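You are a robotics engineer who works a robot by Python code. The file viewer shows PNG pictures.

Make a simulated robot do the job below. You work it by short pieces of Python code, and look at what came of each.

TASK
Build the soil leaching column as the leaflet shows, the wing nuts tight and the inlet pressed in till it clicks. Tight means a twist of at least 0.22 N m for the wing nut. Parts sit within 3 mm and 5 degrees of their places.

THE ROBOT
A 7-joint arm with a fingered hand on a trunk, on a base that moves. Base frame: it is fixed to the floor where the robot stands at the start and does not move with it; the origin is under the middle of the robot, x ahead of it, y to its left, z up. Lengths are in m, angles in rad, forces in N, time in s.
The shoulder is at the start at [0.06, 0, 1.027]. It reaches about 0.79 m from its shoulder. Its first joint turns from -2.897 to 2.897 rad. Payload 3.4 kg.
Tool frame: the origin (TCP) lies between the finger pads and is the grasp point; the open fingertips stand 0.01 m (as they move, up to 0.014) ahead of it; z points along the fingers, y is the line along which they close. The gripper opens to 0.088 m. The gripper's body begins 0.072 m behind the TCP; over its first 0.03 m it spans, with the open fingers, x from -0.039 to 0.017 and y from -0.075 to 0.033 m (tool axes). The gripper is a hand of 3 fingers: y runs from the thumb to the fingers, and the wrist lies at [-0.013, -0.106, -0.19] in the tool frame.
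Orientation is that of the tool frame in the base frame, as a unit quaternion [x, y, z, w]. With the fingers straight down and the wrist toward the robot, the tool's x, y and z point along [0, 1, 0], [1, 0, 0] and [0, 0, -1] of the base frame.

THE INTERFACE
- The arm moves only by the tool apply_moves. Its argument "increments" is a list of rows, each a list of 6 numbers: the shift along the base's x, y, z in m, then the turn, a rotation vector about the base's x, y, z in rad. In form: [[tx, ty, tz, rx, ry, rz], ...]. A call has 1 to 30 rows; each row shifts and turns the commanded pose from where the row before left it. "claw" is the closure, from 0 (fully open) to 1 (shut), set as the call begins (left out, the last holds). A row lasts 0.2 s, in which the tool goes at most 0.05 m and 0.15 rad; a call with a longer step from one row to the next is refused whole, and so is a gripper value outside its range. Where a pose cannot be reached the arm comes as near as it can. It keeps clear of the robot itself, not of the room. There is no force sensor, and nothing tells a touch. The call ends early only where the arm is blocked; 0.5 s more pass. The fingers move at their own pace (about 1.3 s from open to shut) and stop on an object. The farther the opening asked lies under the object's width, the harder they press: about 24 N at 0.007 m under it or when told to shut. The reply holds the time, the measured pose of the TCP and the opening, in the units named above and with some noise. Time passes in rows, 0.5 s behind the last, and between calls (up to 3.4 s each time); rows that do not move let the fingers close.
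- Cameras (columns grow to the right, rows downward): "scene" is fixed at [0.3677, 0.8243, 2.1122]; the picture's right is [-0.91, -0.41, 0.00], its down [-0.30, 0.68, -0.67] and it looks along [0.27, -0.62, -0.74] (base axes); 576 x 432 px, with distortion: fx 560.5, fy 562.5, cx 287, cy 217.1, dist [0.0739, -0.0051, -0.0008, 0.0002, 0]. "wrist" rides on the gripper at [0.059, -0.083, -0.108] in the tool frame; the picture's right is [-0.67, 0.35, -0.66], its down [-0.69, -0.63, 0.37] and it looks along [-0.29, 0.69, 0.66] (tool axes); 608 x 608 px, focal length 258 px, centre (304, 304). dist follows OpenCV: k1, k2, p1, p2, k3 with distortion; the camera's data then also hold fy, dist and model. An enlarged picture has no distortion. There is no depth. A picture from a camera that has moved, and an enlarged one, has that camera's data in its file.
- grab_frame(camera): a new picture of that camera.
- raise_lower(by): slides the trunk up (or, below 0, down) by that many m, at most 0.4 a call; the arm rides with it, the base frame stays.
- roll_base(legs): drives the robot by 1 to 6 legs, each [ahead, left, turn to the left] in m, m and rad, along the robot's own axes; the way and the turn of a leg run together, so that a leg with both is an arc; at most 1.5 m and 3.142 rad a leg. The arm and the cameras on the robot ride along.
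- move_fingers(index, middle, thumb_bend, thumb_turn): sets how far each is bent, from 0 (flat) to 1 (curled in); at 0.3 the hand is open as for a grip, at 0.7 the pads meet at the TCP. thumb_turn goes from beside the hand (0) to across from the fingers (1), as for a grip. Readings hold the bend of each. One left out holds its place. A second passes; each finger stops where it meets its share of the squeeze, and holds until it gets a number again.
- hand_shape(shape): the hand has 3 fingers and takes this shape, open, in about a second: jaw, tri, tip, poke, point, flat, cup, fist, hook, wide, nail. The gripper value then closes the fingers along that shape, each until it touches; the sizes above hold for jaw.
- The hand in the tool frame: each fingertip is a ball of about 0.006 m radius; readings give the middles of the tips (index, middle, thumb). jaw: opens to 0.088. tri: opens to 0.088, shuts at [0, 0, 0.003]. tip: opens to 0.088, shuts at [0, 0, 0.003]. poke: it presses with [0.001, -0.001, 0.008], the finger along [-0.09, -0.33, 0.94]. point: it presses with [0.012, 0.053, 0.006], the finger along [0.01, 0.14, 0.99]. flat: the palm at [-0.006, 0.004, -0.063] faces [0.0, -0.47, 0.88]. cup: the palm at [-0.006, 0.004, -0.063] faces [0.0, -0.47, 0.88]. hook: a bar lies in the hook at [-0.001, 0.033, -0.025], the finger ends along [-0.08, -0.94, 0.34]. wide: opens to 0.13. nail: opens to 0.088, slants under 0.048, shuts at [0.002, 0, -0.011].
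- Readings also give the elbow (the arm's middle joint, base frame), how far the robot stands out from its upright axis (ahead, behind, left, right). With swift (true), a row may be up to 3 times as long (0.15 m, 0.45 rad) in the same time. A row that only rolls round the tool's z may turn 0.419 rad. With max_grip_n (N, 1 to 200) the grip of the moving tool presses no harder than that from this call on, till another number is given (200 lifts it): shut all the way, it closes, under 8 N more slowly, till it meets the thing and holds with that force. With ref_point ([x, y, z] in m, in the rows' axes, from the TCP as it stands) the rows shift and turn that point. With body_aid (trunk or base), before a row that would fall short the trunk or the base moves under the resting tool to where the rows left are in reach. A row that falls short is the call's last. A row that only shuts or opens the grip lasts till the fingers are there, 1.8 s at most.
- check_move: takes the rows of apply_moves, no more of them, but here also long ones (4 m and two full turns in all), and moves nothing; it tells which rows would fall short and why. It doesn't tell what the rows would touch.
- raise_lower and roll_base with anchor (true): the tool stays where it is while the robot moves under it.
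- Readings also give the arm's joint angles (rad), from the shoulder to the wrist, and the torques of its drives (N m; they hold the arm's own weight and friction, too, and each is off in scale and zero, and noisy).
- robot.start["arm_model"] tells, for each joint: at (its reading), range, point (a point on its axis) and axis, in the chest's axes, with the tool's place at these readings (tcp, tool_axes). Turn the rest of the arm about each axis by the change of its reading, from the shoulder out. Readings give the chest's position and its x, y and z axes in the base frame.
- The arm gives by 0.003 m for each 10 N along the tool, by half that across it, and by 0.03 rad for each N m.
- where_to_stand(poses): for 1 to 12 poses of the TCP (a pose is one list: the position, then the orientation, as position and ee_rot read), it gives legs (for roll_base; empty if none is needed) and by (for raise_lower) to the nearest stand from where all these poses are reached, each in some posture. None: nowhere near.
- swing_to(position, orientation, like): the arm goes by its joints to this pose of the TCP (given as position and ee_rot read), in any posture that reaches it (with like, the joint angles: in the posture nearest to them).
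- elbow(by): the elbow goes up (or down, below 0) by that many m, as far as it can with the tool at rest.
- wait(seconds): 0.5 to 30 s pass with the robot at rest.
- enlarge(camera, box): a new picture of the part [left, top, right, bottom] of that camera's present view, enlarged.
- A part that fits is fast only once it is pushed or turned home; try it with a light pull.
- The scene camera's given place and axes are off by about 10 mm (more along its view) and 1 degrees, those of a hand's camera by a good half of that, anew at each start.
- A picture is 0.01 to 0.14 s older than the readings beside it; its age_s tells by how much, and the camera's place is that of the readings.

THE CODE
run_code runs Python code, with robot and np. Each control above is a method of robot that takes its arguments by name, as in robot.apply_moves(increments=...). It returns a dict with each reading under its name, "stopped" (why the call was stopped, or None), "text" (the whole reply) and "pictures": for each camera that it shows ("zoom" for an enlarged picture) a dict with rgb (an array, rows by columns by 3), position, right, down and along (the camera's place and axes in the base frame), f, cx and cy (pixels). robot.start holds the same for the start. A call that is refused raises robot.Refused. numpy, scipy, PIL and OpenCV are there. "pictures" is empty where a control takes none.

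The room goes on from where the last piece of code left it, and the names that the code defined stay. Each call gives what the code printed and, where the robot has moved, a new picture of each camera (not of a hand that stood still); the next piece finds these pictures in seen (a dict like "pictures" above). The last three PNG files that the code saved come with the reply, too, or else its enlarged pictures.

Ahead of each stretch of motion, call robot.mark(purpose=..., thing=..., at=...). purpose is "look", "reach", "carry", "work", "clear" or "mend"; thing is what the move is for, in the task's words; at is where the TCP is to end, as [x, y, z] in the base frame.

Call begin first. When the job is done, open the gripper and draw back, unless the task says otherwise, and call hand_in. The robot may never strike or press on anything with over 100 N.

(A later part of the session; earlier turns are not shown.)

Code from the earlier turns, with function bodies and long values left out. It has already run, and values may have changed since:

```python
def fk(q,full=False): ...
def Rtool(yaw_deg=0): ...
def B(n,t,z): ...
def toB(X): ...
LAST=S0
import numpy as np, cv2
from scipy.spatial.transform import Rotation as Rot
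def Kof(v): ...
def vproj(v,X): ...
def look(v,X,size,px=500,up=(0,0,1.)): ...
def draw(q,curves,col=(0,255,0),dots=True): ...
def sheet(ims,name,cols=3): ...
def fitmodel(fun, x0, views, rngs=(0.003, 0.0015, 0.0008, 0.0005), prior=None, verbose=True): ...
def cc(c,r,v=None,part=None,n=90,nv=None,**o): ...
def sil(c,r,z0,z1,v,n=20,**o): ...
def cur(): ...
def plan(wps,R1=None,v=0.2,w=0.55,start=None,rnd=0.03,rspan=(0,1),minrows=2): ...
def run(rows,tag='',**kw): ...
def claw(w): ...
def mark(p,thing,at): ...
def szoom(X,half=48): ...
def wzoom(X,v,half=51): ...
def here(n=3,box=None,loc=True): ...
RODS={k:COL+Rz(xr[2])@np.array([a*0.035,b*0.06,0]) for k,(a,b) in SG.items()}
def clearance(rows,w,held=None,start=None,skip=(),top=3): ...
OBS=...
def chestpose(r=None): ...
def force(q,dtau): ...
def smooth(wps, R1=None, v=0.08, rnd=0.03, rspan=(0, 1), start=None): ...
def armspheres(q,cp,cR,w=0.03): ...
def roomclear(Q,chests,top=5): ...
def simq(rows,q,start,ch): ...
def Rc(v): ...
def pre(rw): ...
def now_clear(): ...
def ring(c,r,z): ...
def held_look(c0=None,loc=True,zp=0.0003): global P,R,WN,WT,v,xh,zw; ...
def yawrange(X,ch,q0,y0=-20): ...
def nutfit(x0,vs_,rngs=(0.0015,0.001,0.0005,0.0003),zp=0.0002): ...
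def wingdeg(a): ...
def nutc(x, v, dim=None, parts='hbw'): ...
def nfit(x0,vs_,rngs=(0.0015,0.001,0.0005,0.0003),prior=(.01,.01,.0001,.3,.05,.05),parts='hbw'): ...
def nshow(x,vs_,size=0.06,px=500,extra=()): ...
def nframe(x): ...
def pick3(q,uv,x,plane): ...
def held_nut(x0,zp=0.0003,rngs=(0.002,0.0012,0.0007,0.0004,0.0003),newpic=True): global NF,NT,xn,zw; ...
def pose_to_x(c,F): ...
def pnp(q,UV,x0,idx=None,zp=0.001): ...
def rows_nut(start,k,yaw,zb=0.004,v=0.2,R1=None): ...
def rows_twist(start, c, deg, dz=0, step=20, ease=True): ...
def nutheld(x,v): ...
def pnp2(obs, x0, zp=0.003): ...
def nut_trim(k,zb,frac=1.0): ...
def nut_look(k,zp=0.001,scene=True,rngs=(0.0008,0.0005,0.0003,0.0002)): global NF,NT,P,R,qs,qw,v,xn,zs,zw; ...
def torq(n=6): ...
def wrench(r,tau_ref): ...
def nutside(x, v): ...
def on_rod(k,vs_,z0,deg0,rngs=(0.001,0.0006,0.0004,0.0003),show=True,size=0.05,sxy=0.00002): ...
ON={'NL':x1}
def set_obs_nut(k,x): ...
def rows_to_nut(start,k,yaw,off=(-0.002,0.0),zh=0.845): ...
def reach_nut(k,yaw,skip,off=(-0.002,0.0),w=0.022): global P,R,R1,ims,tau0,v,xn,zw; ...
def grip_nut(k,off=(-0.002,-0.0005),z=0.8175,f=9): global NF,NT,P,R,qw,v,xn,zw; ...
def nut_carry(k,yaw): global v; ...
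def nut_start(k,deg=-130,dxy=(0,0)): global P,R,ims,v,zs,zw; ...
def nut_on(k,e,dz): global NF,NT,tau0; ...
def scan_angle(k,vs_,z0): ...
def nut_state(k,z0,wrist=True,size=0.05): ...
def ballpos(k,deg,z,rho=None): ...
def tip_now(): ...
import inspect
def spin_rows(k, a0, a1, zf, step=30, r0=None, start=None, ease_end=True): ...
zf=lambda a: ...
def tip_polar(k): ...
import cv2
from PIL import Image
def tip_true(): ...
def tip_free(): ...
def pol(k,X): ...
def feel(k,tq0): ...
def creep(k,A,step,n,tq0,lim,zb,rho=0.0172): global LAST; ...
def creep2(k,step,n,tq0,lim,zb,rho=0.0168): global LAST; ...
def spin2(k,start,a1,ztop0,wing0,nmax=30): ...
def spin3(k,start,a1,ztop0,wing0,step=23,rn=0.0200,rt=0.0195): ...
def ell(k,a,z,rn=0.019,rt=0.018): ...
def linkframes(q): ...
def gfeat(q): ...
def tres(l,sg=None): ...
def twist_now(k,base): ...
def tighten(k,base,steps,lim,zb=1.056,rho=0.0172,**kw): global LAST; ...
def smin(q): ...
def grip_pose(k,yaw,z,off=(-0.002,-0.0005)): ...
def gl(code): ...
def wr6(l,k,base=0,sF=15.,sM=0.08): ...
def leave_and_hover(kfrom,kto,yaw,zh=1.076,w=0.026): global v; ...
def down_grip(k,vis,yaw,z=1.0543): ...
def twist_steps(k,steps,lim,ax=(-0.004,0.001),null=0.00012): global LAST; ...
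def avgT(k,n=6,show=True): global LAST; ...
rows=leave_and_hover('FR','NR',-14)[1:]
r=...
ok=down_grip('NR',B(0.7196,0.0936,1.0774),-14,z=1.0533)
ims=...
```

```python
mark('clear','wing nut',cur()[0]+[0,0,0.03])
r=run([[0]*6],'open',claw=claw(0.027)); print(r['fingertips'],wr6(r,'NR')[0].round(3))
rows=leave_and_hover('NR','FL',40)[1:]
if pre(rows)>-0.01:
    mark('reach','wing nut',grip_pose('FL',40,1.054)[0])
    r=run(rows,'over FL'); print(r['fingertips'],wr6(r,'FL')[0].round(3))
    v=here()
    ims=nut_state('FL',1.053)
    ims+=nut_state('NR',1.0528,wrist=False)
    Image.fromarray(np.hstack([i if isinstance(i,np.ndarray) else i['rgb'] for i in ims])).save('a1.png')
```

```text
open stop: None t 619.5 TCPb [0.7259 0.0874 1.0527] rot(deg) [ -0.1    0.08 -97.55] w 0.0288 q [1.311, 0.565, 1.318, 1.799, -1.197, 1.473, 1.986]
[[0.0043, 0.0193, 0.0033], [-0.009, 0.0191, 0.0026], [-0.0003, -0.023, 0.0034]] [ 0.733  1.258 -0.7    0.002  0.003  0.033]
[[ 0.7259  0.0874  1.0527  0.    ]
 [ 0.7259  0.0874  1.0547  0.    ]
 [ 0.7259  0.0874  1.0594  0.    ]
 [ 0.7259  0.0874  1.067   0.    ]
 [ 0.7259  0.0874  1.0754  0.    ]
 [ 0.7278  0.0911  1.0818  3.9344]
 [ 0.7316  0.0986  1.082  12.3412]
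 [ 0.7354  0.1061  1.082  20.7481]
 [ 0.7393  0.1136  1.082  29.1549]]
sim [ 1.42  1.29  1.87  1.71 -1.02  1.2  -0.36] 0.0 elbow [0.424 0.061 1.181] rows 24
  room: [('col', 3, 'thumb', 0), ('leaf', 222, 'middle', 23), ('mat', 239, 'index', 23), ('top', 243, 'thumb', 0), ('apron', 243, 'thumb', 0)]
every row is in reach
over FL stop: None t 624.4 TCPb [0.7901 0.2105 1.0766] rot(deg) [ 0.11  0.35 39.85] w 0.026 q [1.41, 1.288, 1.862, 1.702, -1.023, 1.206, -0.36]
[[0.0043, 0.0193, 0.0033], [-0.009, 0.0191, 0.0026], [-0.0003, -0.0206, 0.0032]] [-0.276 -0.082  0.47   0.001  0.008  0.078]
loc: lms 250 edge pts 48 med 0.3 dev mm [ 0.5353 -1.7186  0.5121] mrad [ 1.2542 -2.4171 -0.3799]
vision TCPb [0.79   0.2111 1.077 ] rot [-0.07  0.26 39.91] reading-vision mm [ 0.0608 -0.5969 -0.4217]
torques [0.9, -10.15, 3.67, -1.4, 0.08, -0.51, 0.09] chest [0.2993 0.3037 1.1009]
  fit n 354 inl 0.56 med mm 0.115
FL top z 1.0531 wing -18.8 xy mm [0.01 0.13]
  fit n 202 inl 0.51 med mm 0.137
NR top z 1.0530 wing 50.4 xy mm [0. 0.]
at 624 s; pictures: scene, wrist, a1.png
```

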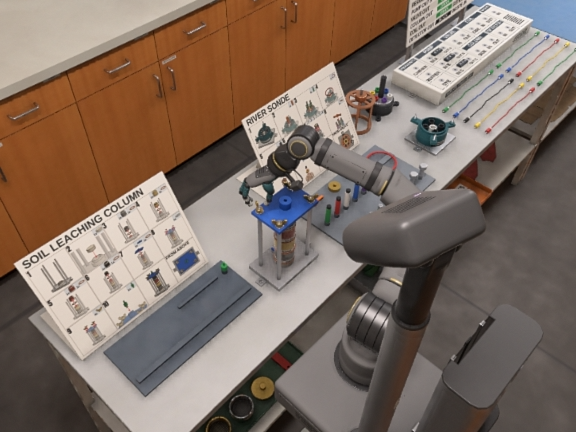

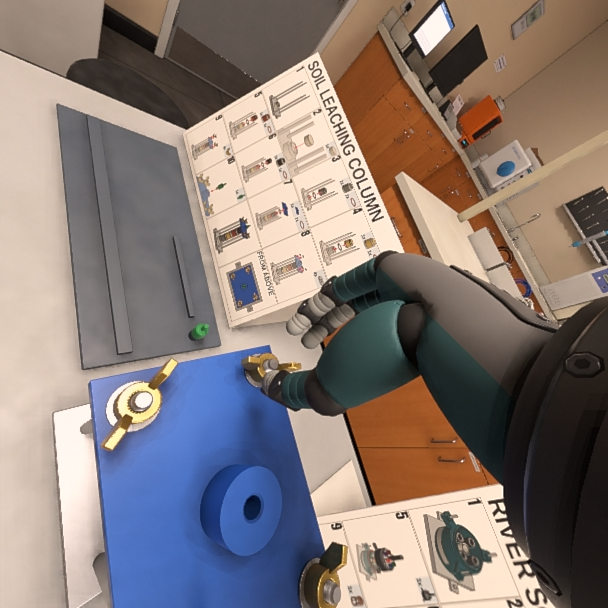

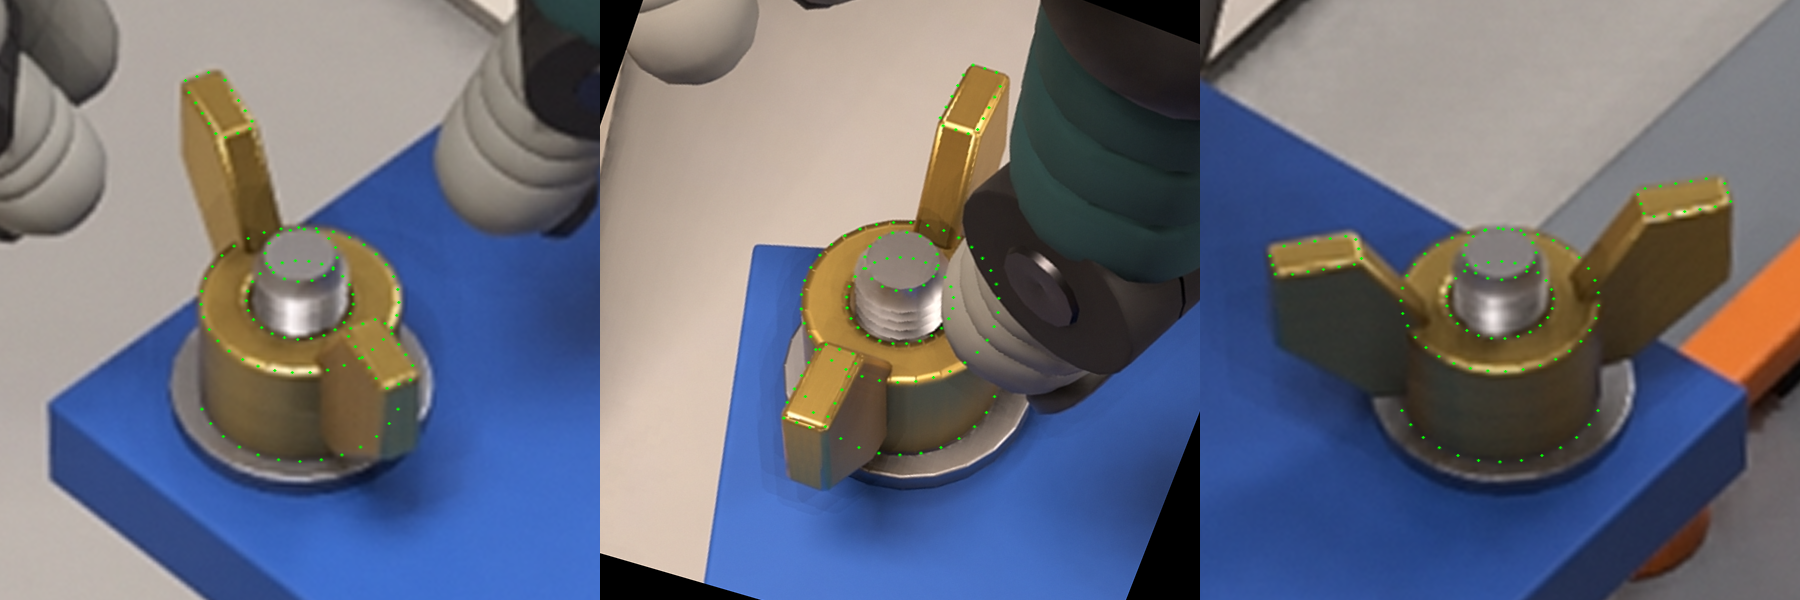

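```python
IN0=B(0.8505,0.294,0.835)
VIN=[wzoom(IN0,v,25),szoom(IN0,16)]
ok=down_grip('FL',B(0.7900,0.2109,1.0768),40,z=1.0531)
if ok:
    mark('work','wing nut',cur()[0])
    o=twist_steps('FL',[84],0.41,ax=(-0.0035,0.001),null=0)
    o=twist_steps('FL',[16.8,8.4,8.4,8.4,8.4,7],0.41,ax=(-0.006,0.0015))
    v=here()
    ims=nut_state('FL',1.0528)
    sheet(ims,'a1'); print(LAST['fingertips'])
```

```text
[-0.0008  0.0004 -0.0237]
down stop: None t 626.1 TCPb [0.7894 0.2115 1.0535] rot(deg) [ 0.11  0.35 39.75] w 0.026 q [1.428, 1.328, 1.831, 1.752, -1.065, 1.169, -0.351]
[-0.244 -0.493  0.328  0.018 -0.     0.047]
grip stop: None t 627.8 TCPb [0.7872 0.2134 1.0531] rot(deg) [ 0.09  0.52 39.85] w 0.0081 q [1.428, 1.328, 1.831, 1.758, -1.065, 1.168, -0.349]
[[0.0017, 0.0078, 0.0028], [-0.0091, 0.0089, 0.0021], [0.0048, -0.0089, 0.0016]] [-2.936  5.011 -2.142 -0.054 -0.011 -0.013]
yaw -43.8 [0.7942 0.2179 1.0526] F [ 5.   5.  -2.4] T 0.055 q7 -0.11 w 0.0073 [-0.0001  0.0118 -0.0069] None 630.5
yaw -60.4 [0.7951 0.2147 1.053 ] F [ 0.6  4.1 -3. ] T 0.157 q7 0.1 w 0.0063 [-0.0017  0.011  -0.0069] None 631.5
yaw -69.3 [0.7969 0.2133 1.0519] F [ 0.2  2.8 -3.1] T 0.227 q7 0.19 w 0.0064 [-0.0017  0.011  -0.0069] None 632.2
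yaw -77.5 [0.7961 0.213  1.0521] F [-1.   2.6 -1.9] T 0.193 q7 0.21 w 0.0068 [-0.0013  0.0119 -0.0069] None 632.9
yaw -85.9 [0.7965 0.2126 1.0522] F [-0.4  1.9 -2. ] T 0.222 q7 0.22 w 0.0071 [-0.0013  0.0135 -0.0055] None 633.7
yaw -94.4 [0.7966 0.2123 1.0518] F [-0.   1.7 -2.5] T 0.316 q7 0.3 w 0.0076 [-0.0013  0.0136 -0.0058] None 634.5
yaw -100.7 [0.7963 0.2121 1.0529] F [-0.6  1.8 -2.1] T 0.311 q7 0.31 w 0.0069 [-0.0025  0.013  -0.0058] None 635.4
loc: lms 108 edge pts 143 med 0.35 dev mm [ 0.7729 -0.1601  1.0434] mrad [-0.6449  0.0395 -0.1281]
vision TCPb [0.7984 0.2123 1.0523] rot [  -0.26    0.01 -100.66] reading-vision mm [-2.1042 -0.1856  0.6479]
torques [2.49, -12.41, 1.54, -6.0, -0.67, 0.33, 0.31] chest [0.2996 0.3038 1.1001]
  fit n 243 inl 0.51 med mm 0.141
FL top z 1.0527 wing 51.2 xy mm [-0.01  0.09]
[[0.004, -0.0025, -0.0014], [-0.0092, 0.013, 0.0032], [-0.0065, -0.0058, 0.0007]]
at 635 s; pictures: scene, wrist, a1.png
```

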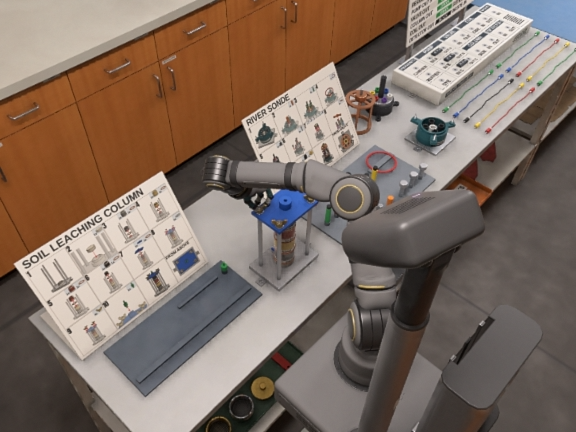

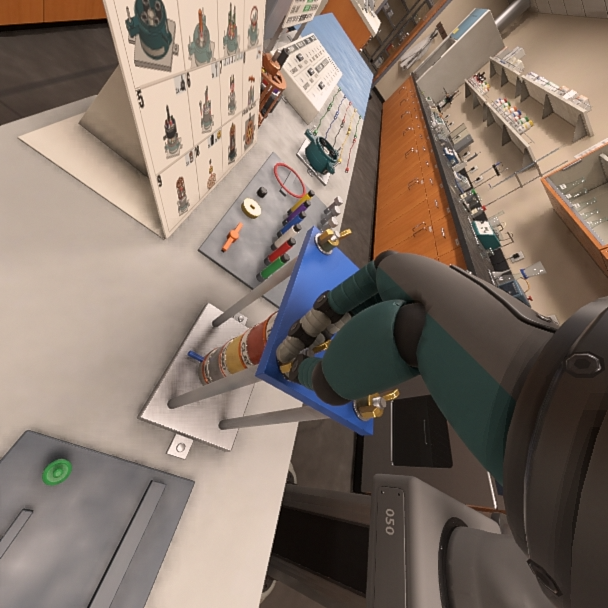

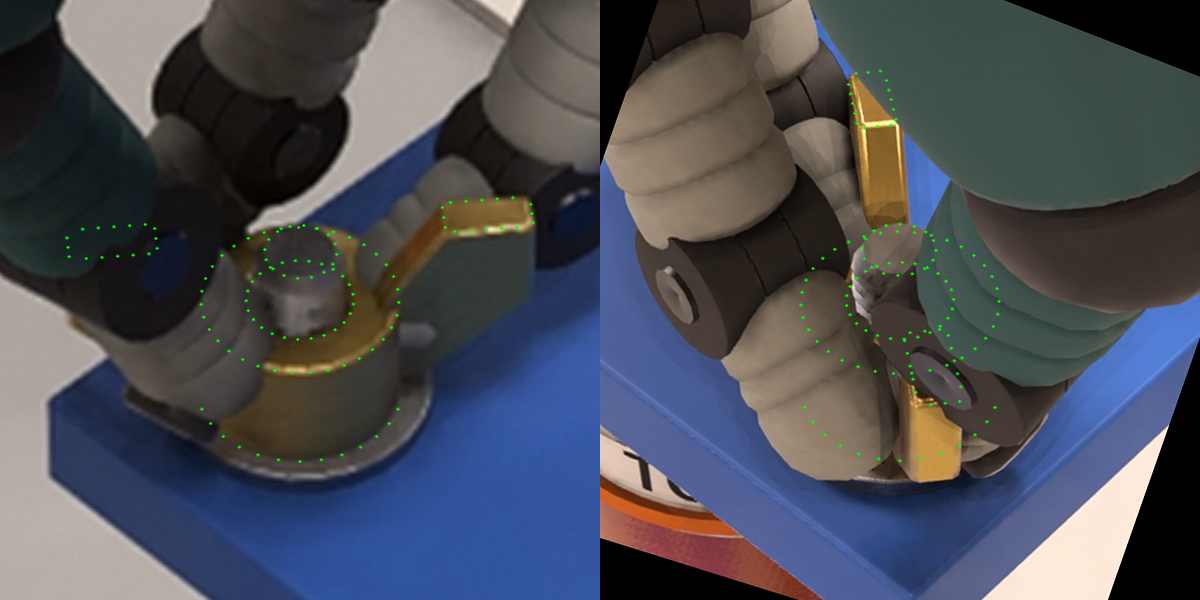

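```python
print(LAST["joints allow a turn about the tool's z of"],LAST['joint angles'])
for i in range(2):
    o=twist_steps('FL',[6],0.41,ax=(-0.006,0.0015),null=0.00005)
    c=RODS['FL']+[0,0,1.0528]
    x,ims=on_rod('FL',[szoom(c,30)],1.0528,51+(o[-1][0]+100.7)*0.6,rngs=(0.0015,0.001,0.0006,0.0004,0.0003)); print(LAST['joint torques'],LAST['fingertips'])
    if o[-1][1]>0.39 or o[-1][1]<0.25: break
sheet(ims,'a1')
```

```text
[0.698, -3.84] [0.707, 0.726, 1.126, 1.491, -1.18, 1.742, 2.22]
yaw -106.9 [0.7976 0.2107 1.0526] F [1.3 1.5 0.9] T 0.430 q7 0.36 w 0.0048 [-0.0027  0.013  -0.0062] None 636.1
  fit n 171 inl 0.44 med mm 0.195
FL top z 1.0529 wing 45.0 xy mm [0. 0.]
[1.56, -10.7, 1.0, -4.85, -0.24, 0.59, 0.36] [[0.0049, -0.0027, 0.0002], [-0.0092, 0.013, 0.0032], [-0.006, -0.0062, 0.001]]
at 636 s; pictures: scene, wrist, a1.png
```

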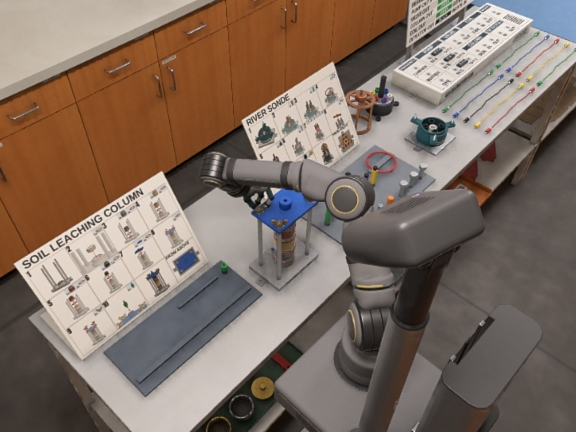

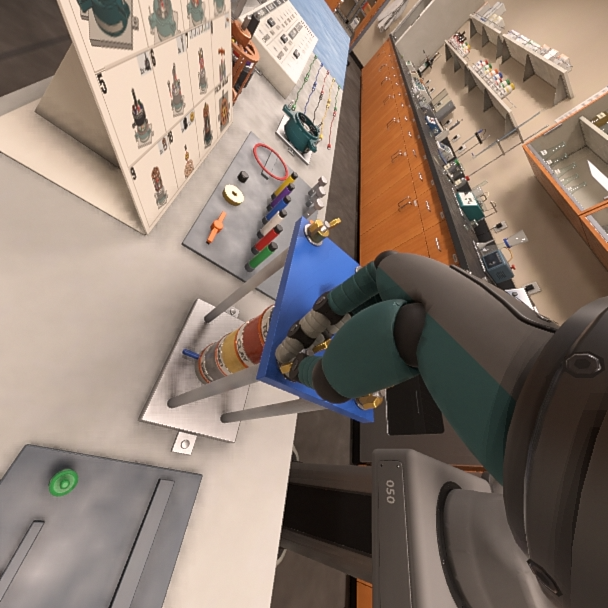

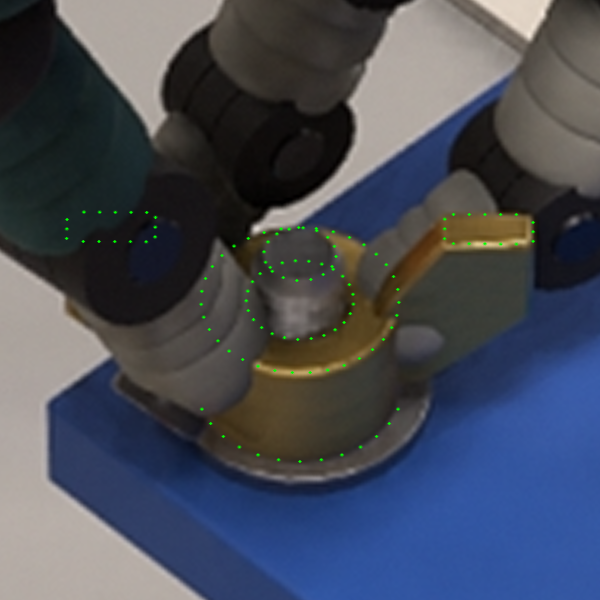

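```python
v=here()
VIN.append(wzoom(IN0,v,25))
ims=[look(a,IN0,0.07,600) for a in VIN]
def grid(Vw,c):
    g_=Vw['rgb'].copy()
    for z_ in np.arange(0.805,0.861,0.005):
        u_=vproj(Vw,np.r_[c[:2],z_][None])[0][0]; cv2.circle(g_,(int(round(u_[0])),int(round(u_[1]))),2,(255,0,0),-1); cv2.putText(g_,'%d'%round(z_*1000),(int(u_[0])+110,int(u_[1])+4),0,0.4,(255,255,0),1)
    return g_
Image.fromarray(np.hstack([grid(a,IN0) for a in ims])).save('a1.png')
z=robot.enlarge(camera='scene',box=[100,275,160,320])['pictures']['zoom']['rgb']; Image.fromarray(z).resize((1152,864),Image.LANCZOS).save('a2.png')
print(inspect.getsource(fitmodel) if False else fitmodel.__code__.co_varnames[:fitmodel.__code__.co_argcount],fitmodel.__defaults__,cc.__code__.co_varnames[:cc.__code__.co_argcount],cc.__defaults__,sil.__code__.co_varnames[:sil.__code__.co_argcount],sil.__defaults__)
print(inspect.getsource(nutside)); print(OBS['inlet'],OBS['inlet2'])
```

```text
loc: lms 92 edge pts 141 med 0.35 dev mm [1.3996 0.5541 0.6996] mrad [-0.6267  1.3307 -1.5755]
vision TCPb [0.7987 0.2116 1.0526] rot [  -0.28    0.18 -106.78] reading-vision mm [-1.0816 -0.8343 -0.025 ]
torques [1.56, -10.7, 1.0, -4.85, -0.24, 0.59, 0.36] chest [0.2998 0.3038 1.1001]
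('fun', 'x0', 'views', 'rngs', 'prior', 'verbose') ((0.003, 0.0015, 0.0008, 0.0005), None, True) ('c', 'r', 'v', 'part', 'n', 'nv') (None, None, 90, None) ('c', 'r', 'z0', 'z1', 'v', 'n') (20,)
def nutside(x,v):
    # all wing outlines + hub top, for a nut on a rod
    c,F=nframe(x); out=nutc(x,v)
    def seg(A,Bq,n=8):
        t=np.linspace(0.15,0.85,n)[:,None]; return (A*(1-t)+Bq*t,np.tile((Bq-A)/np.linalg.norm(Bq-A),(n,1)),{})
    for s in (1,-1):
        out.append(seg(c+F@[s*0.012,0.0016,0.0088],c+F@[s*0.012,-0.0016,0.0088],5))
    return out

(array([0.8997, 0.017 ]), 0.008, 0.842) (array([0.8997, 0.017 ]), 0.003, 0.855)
at 636 s; pictures: a1.png, a2.png
```

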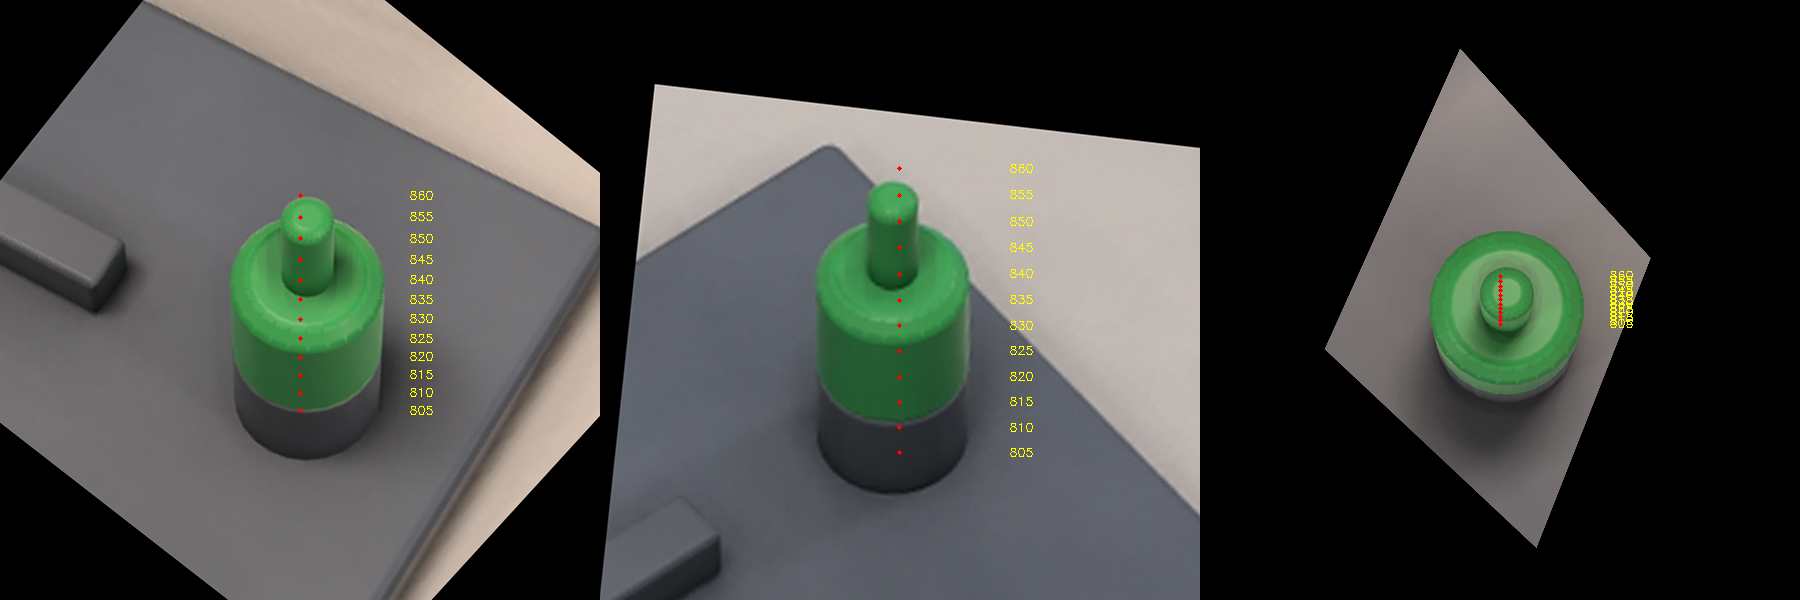

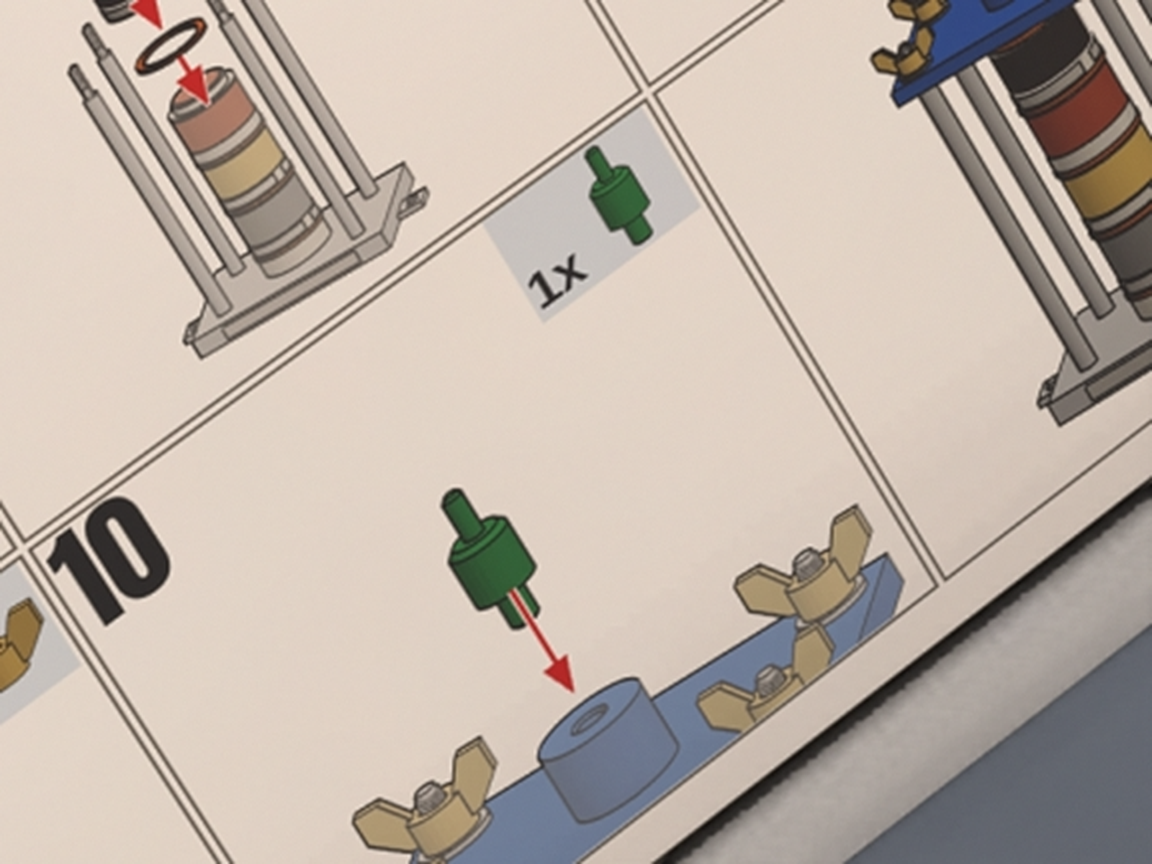

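```python
def lst(a): return a if isinstance(a,list) else [a]
def inl(y,vv):
    c=np.r_[y[:2],0]; rb,z0,z1,zt=y[2:6]
    out=[cc(c+[0,0,z0],rb,vv,1,n=50),cc(c+[0,0,z1],rb,vv,-1,n=50),cc(c+[0,0,0.8076],rb,vv,1,n=50),cc(c+[0,0,zt-0.001],0.003,vv,-1,n=24)]
    if vv is not VIN[2]: out+=lst(sil(c,rb,z0+0.001,z1-0.001,vv))+lst(sil(c,0.003,0.843,zt-0.002,vv))
    return out
y=fitmodel(inl,np.r_[IN0[:2]+B(0.0007,0,0)[:2],0.0088,0.8225,0.8385,0.8545],VIN,rngs=(0.002,0.001,0.0006,0.0004))
print(toB(np.r_[y[:2],0]),y[2:].round(4)); YIN=y
sheet([draw(look(a,IN0,0.07,600),[c_[0][::2] for c_ in inl(y,a)]) for a in VIN],'a1')
print(BOSS if 'BOSS' in globals() else None)
```

```text
fit n 411 inl 0.81 med mm 0.059
[0.8519 0.2939 0.    ] [0.0089 0.8208 0.8374 0.8531]
None
at 636 s; pictures: a1.png
```

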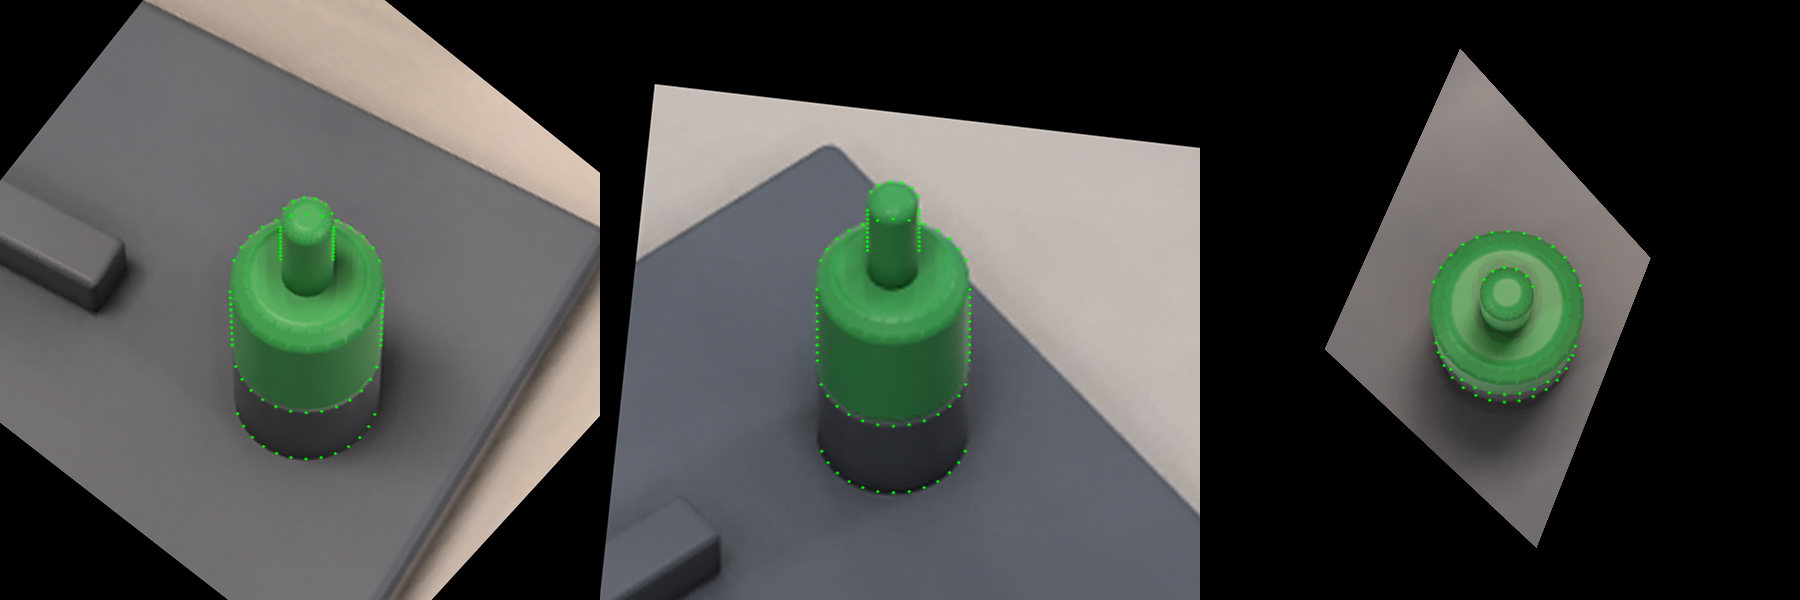

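```python
INL=np.r_[YIN[:2],0.]
OBS['inlet']=(INL[:2],0.009,0.840); OBS['inlet2']=(INL[:2],0.003,0.854)
for kk in ON: set_obs_nut(kk,ON[kk])
P,R=cur(); ch=chestpose()
for yw in (-30,-40,-55):
    R1=Rtool(yw); hov=INL+[0,0,0.872]-R1@[-0.002,-0.0005,0]; p=toB(P); h=toB(hov)
    rows=plan([B(p[0],p[1],1.088),B(0.835,0.295,1.088),B(h[0],h[1]+0.003,0.93),hov],R1,v=0.16,w=0.6,rnd=[0.012,0.04,0.03],rspan=(0.12,0.85))
    Q,st,e=simq(rows,np.array(LAST['joint angles']),(P,R),ch); print(yw,len(rows),Q[-1].round(2),e,'elbow',toB(ch[1]@fk(Q[-1],True)[2][3]+ch[0]).round(3))
    roomclear(Q[5:],[ch]*len(Q[5:]))
    dn=plan([hov+[0,0,-0.038]],R1,v=0.05,start=st); Q2,st2,e=simq(dn,Q[-1],st,ch); roomclear(Q2,[ch]*len(Q2))
    R2=Rtool(25); bs=B(0.7546,0.1504,1.097)
    up=plan([B(h[0],h[1],0.90),B(0.835,0.295,1.11),bs+[0,0,0.013],bs],R2,v=0.16,w=0.6,start=st2,rnd=[0.02,0.04,0.01],rspan=(0.45,0.95)); Q3,st3,e=simq(up,Q2[-1],st2,ch); print('  up',len(up),Q3[-1].round(2),e); roomclear(Q3,[ch]*len(Q3))
```

```text
-30 18 [ 0.71  0.99  1.02  1.86 -1.86  0.95  1.8 ] 4.779428024460429e-16 elbow [0.549 0.171 1.227]
  room: [('mat', 31, 'thumb', 12), ('col', 39, 'middle', 3), ('leaf', 59, 'index', 12), ('top', 61, 'thumb', 12), ('apron', 61, 'thumb', 12)]
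  room: [('mat', -7, 'thumb', 5), ('top', 23, 'thumb', 5), ('apron', 23, 'thumb', 5), ('col', 25, 'fore', 5), ('leaf', 40, 'index', 5)]
  up 18 [ 1.65  1.25  1.93  1.79 -1.04  1.2  -0.21] 4.4408583276710066e-16
  room: [('mat', -1, 'thumb', 0), ('col', 28, 'fore', 0), ('top', 29, 'thumb', 0), ('apron', 29, 'thumb', 0), ('leaf', 44, 'index', 0)]
-40 16 [ 0.64  1.    0.99  1.81 -1.8   1.05  1.92] 3.711291731185816e-16 elbow [0.559 0.184 1.226]
  room: [('mat', 31, 'thumb', 10), ('col', 37, 'middle', 2), ('top', 61, 'thumb', 10), ('apron', 61, 'thumb', 10), ('leaf', 62, 'index', 10)]
  room: [('mat', -7, 'thumb', 5), ('top', 23, 'thumb', 5), ('apron', 23, 'thumb', 5), ('col', 34, 'fore', 5), ('leaf', 43, 'index', 5)]
  up 21 [ 1.64  1.26  1.94  1.79 -1.05  1.21 -0.2 ] 3.653232600215831e-16
  room: [('mat', -2, 'thumb', 0), ('top', 28, 'thumb', 0), ('apron', 28, 'thumb', 0), ('col', 38, 'fore', 0), ('leaf', 46, 'index', 0)]
-55 13 [ 0.53  1.03  0.96  1.7  -1.69  1.21  2.08] 2.9744088312307394e-16 elbow [0.573 0.203 1.218]
  room: [('mat', 31, 'thumb', 7), ('col', 32, 'middle', 1), ('top', 61, 'thumb', 7), ('apron', 61, 'thumb', 7), ('leaf', 66, 'index', 7)]
  room: [('mat', -7, 'thumb', 5), ('top', 23, 'thumb', 5), ('apron', 23, 'thumb', 5), ('col', 43, 'palm', 5), ('leaf', 48, 'index', 5)]
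  up 26 [ 1.64  1.28  1.95  1.79 -1.06  1.22 -0.2 ] 4.7068922517233e-16
  room: [('mat', -3, 'thumb', 0), ('top', 27, 'thumb', 0), ('apron', 27, 'thumb', 0), ('col', 39, 'palm', 7), ('leaf', 50, 'index', 0)]
at 636 s; pictures: none, as the robot has not moved
```

```python
mark('clear','wing nut',cur()[0]+[0,0,0.03])
r=run([[0]*6],'open',claw=claw(0.031)); print(r['fingertips'],wr6(r,'FL')[0].round(3))
P,R=cur(); p=toB(P); R1=Rtool(-50); hov=INL+[0,0,0.872]-R1@[-0.002,-0.0005,0]; h=toB(hov)
rows=np.r_[smooth([B(p[0],p[1],1.090),B(0.838,0.298,1.090),B(h[0],h[1]+0.002,0.93),hov],R1,v=0.17,rnd=[0.010,0.04,0.03],rspan=(0.14,0.8)),np.zeros((1,6))]
X=p+np.array([toB(x_) for x_ in np.cumsum(rows[:,:3],0)]); print(np.c_[X,np.degrees(np.cumsum(rows[:,5]))].round(3))
print(np.abs(rows[:,5]).max(),np.linalg.norm(rows[:,:3],axis=1).max())
clearance(rows[3:],0.031,start=(P+rows[:3,:3].sum(0),Rot.from_rotvec(rows[:3,3:].sum(0)).as_matrix()@R),top=4)
d=pre(rows)
```

```text
open stop: None t 637.9 TCPb [0.7967 0.2103 1.0523] rot(deg) [  -0.32    0.23 -107.39] w 0.0341 q [0.658, 0.756, 1.087, 1.415, -1.147, 1.805, 2.288]
[[0.0055, 0.0219, 0.0023], [-0.0093, 0.0222, 0.0036], [0.0001, -0.0226, 0.0015]] [ 0.123 -0.018 -0.304  0.004  0.001  0.002]
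[[ 0.797  0.21   1.061  0.   ]
 [ 0.797  0.21   1.077  0.   ]
 [ 0.803  0.224  1.09   0.593]
 [ 0.813  0.245  1.09   6.573]
 [ 0.823  0.266  1.09  12.553]
 [ 0.833  0.285  1.083 18.534]
 [ 0.84   0.296  1.065 24.515]
 [ 0.843  0.298  1.042 30.496]
 [ 0.845  0.297  1.019 36.475]
 [ 0.847  0.297  0.996 42.455]
 [ 0.849  0.297  0.973 48.435]
 [ 0.852  0.297  0.95  54.415]
 [ 0.853  0.296  0.922 57.395]
 [ 0.854  0.296  0.897 57.395]
 [ 0.854  0.295  0.88  57.395]
 [ 0.854  0.295  0.872 57.395]
 [ 0.854  0.295  0.872 57.395]]
0.10439591992960207 0.02827445151007306
clear: [('inlet2', 16, 'thumb', 12), ('onFL', 18, 'index', 0), ('FL', 22, 'middle', 0), ('inlet', 23, 'thumb', 12)] rows 14
sim [ 0.57  1.02  0.97  1.74 -1.72  1.16  2.03] 0.0 elbow [0.569 0.196 1.221] rows 17
  room: [('col', 10, 'thumb', 0), ('mat', 30, 'thumb', 15), ('top', 60, 'thumb', 15), ('apron', 60, 'thumb', 15), ('leaf', 64, 'index', 15)]
every row is in reach
at 638 s; pictures: scene, wrist
```

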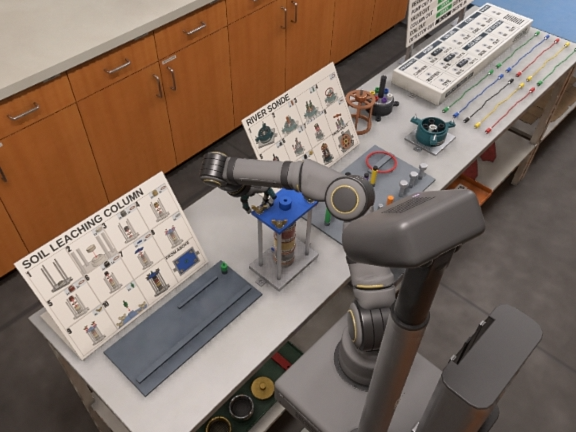

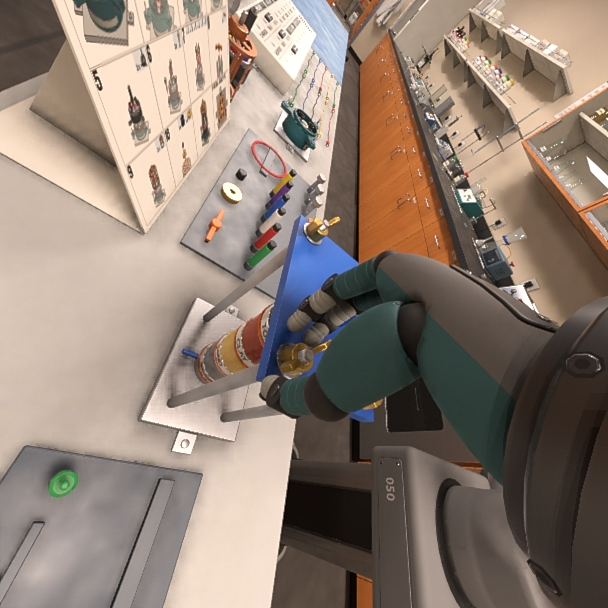

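```python
mark('reach','inlet',hov-[0,0,0.038])
r=run(rows,'over inlet'); print(r['fingertips'],force(r['joint angles'],tres(r)).round(1))
v=here()
zw=wzoom(INL+[0,0,0.835],v,45)
def inl2(y,vv):
    c=np.r_[y[:2],0]; rb,z0,z1,zt=YIN[2:6]
    return [cc(c+[0,0,z0],rb,vv,1,n=50),cc(c+[0,0,z1],rb,vv,-1,n=50),cc(c+[0,0,0.8076],rb,vv,1,n=50)]+lst(sil(c,rb,z0+0.001,z1-0.001,vv))+lst(sil(c,0.003,0.843,zt-0.002,vv))
y=fitmodel(inl2,YIN[:2],[zw],rngs=(0.002,0.001,0.0006,0.0004)); print(toB(np.r_[y,0]))
im2=nut_state('FL',1.0528,wrist=False)
sheet([draw(look(zw,INL+[0,0,0.835],0.07,600),[c_[0][::2] for c_ in inl2(y,zw)])]+im2,'a1')
```

```text
over inlet stop: None t 641.6 TCPb [0.854 0.294 0.873] rot(deg) [  0.52  -0.09 -49.75] w 0.0328 q [0.497, 0.929, 0.85, 1.744, -1.639, 1.054, 2.037]
[[0.0055, 0.0219, 0.0023], [-0.0089, 0.0206, 0.0031], [0.0001, -0.0226, 0.0015]] [-1.5  0.5  0.8]
loc: lms 94 edge pts 57 med 0.57 dev mm [-1.3907 -0.5892 -0.0309] mrad [-0.0779  0.8886  0.2404]
vision TCPb [0.8541 0.294  0.8721] rot [  0.36   0.04 -49.84] reading-vision mm [-0.0678  0.0105  0.8842]
torques [-0.18, -12.29, 1.98, -4.1, -0.3, 0.01, 0.05] chest [0.2999 0.3035 1.1007]
  fit n 143 inl 0.78 med mm 0.069
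[0.8519 0.294  0.    ]
  fit n 141 inl 0.39 med mm 0.202
FL top z 1.0528 wing 52.5 xy mm [0.18 0.06]
at 642 s; pictures: scene, wrist, a1.png
```

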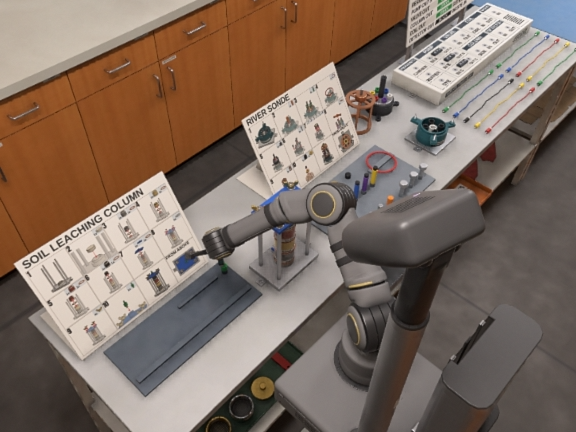

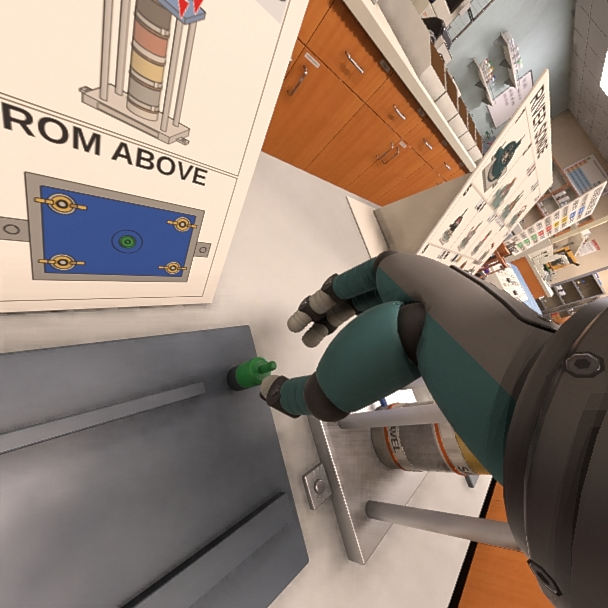

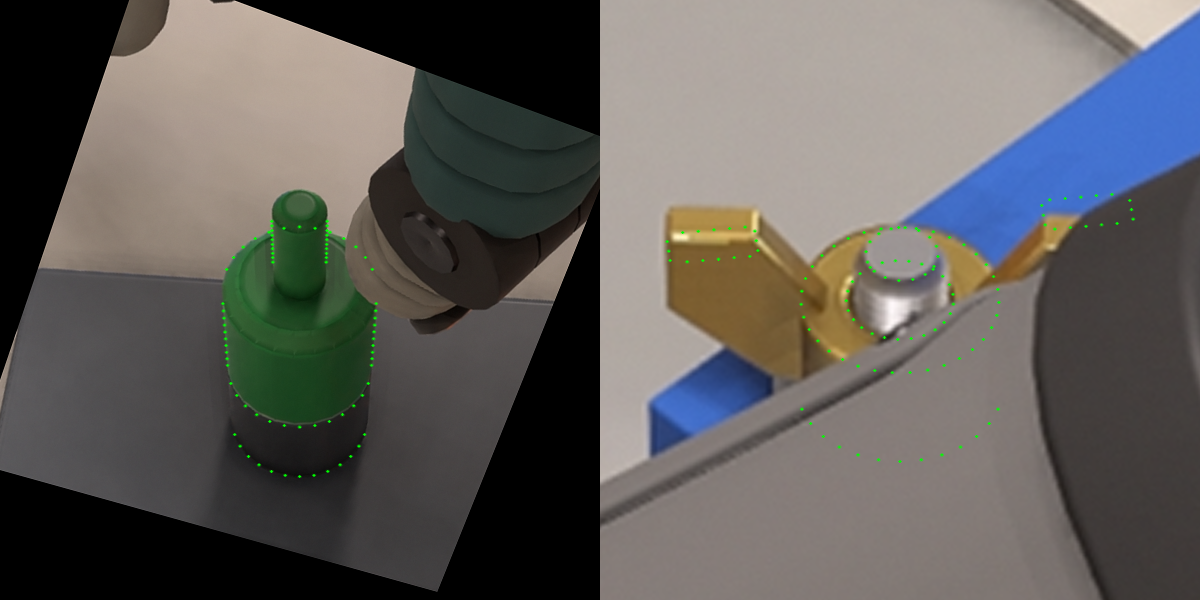

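```python
g=INL+[0,0,0.8338]-R1@[-0.0018,-0.0005,0]
d=g-B(0.8541,0.2940,0.8723); print(toB(d))
rows=np.array([np.r_[(d[:2]*b),d[2]*a,0,0,0] for a,b in zip((0.12,0.22,0.26,0.22,0.12,0.06,0),(0.5,0.4,0.1,0,0,0,0))])
r=run(rows,'down'); print(force(r['joint angles'],tres(r)).round(1))
v=here(); P,R=cur()
Pv=None
print('inlet in tool (reading)',(R.T@(INL+[0,0,0.831]-P)*1000).round(1))
c=INL+[0,0,0.833]
Image.fromarray(np.hstack([look(szoom(c,24),c,0.07,700)['rgb'],look(wzoom(c,v,60),c,0.07,700)['rgb']])).save('a1.png')
```

```text
[-0.0005  0.0007 -0.0385]
down stop: None t 643.1 TCPb [0.8545 0.2943 0.8337] rot(deg) [  0.5    0.08 -49.86] w 0.0328 q [0.443, 1.016, 0.778, 1.709, -1.712, 1.025, 2.108]
[-1.6  0.4  1.1]
loc: lms 64 edge pts 27 med 0.92 dev mm [1.4036 1.2233 1.1051] mrad [ 0.4573  1.547  -0.2171]
vision TCPb [0.8556 0.2949 0.8337] rot [  0.39   0.03 -49.9 ] reading-vision mm [-1.0703 -0.6018 -0.0013]
torques [-0.3, -12.7, 2.01, -3.72, -0.34, 0.06, 0.09] chest [0.2999 0.3035 1.1007]
inlet in tool (reading) [-3.5 -1.6  2.7]
at 643 s; pictures: scene, wrist, a1.png
```

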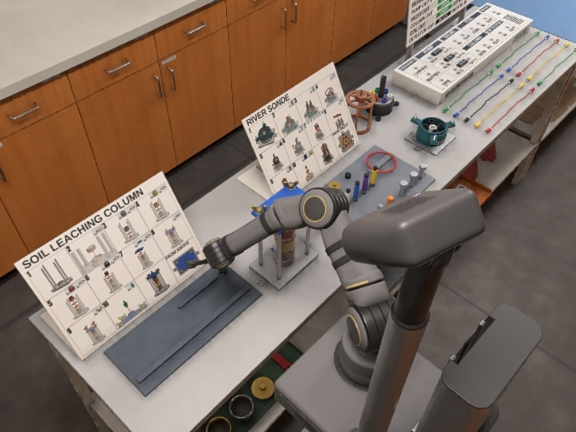

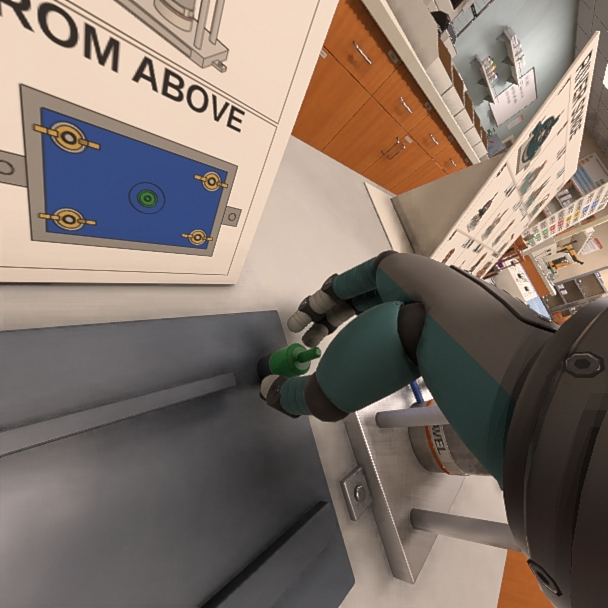

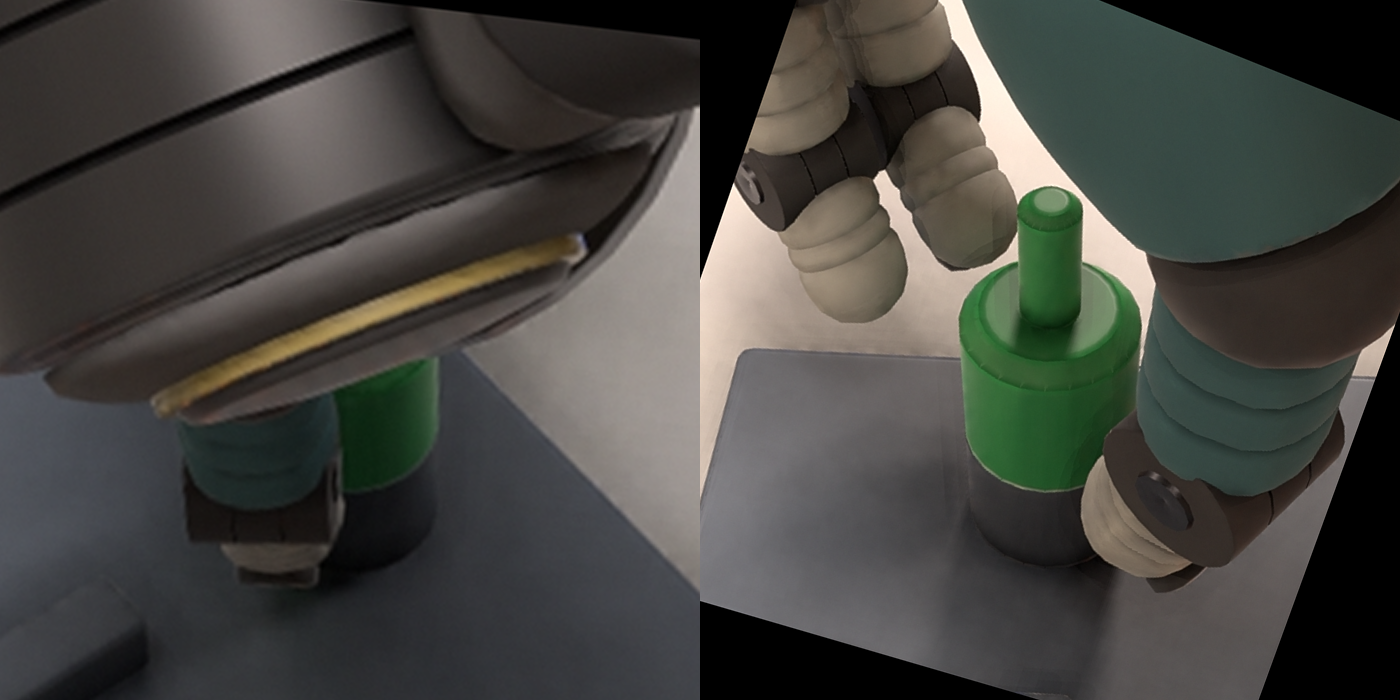

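```python
r=run([np.r_[B(-0.0021,0,0),0,0,0],[0]*6,[0]*6,[0]*6],'grip',claw=1.0,max_grip_n=9); print(r['fingertips'],force(r['joint angles'],tres(r)).round(1))
Fg=tres(r)
mark('carry','inlet',B(0.7546,0.1504,1.076))
if 0.008<r['width']<0.02:
    r=run([[0,0,a,0,0,0] for a in (0.003,0.006,0.008,0.007)],'lift'); print(r['fingertips'],force(r['joint angles'],tres(r)-Fg).round(1))
v=here(); P,R=cur()
c=P+R@[-0.002,0,0.008]
zw=wzoom(c,v,60)
Image.fromarray(np.hstack([look(szoom(c,24),c,0.07,700)['rgb'],look(zw,c,0.07,700)['rgb']])).save('a1.png')
```

```text
grip stop: None t 644.5 TCPb [0.8526 0.2947 0.8349] rot(deg) [  0.5    0.08 -49.86] w 0.0134 q [0.445, 1.011, 0.778, 1.719, -1.714, 1.025, 2.115]
[[0.0055, 0.0097, 0.0027], [-0.0099, 0.0089, 0.0029], [0.0002, -0.0147, 0.0022]] [-0.5  0.   0.7]
lift stop: None t 645.8 TCPb [0.8529 0.2962 0.8579] rot(deg) [  0.5    0.08 -49.86] w 0.0124 q [0.464, 0.949, 0.81, 1.738, -1.656, 1.035, 2.072]
[[0.0055, 0.0097, 0.0027], [-0.0089, 0.0088, 0.0025], [0.0002, -0.0147, 0.0022]] [ 0.3  0.4 -2.2]
loc: lms 89 edge pts 43 med 0.67 dev mm [ 0.7655 -0.6099 -0.0183] mrad [ 2.3974 -0.4149 -1.0364]
vision TCPb [0.8534 0.2964 0.8578] rot [  0.42   0.02 -49.86] reading-vision mm [-0.4587 -0.1626  0.1477]
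torques [0.52, -13.36, 2.27, -3.96, -0.23, 0.11, 0.0] chest [0.2998 0.3034 1.1007]
at 646 s; pictures: scene, wrist, a1.png
```

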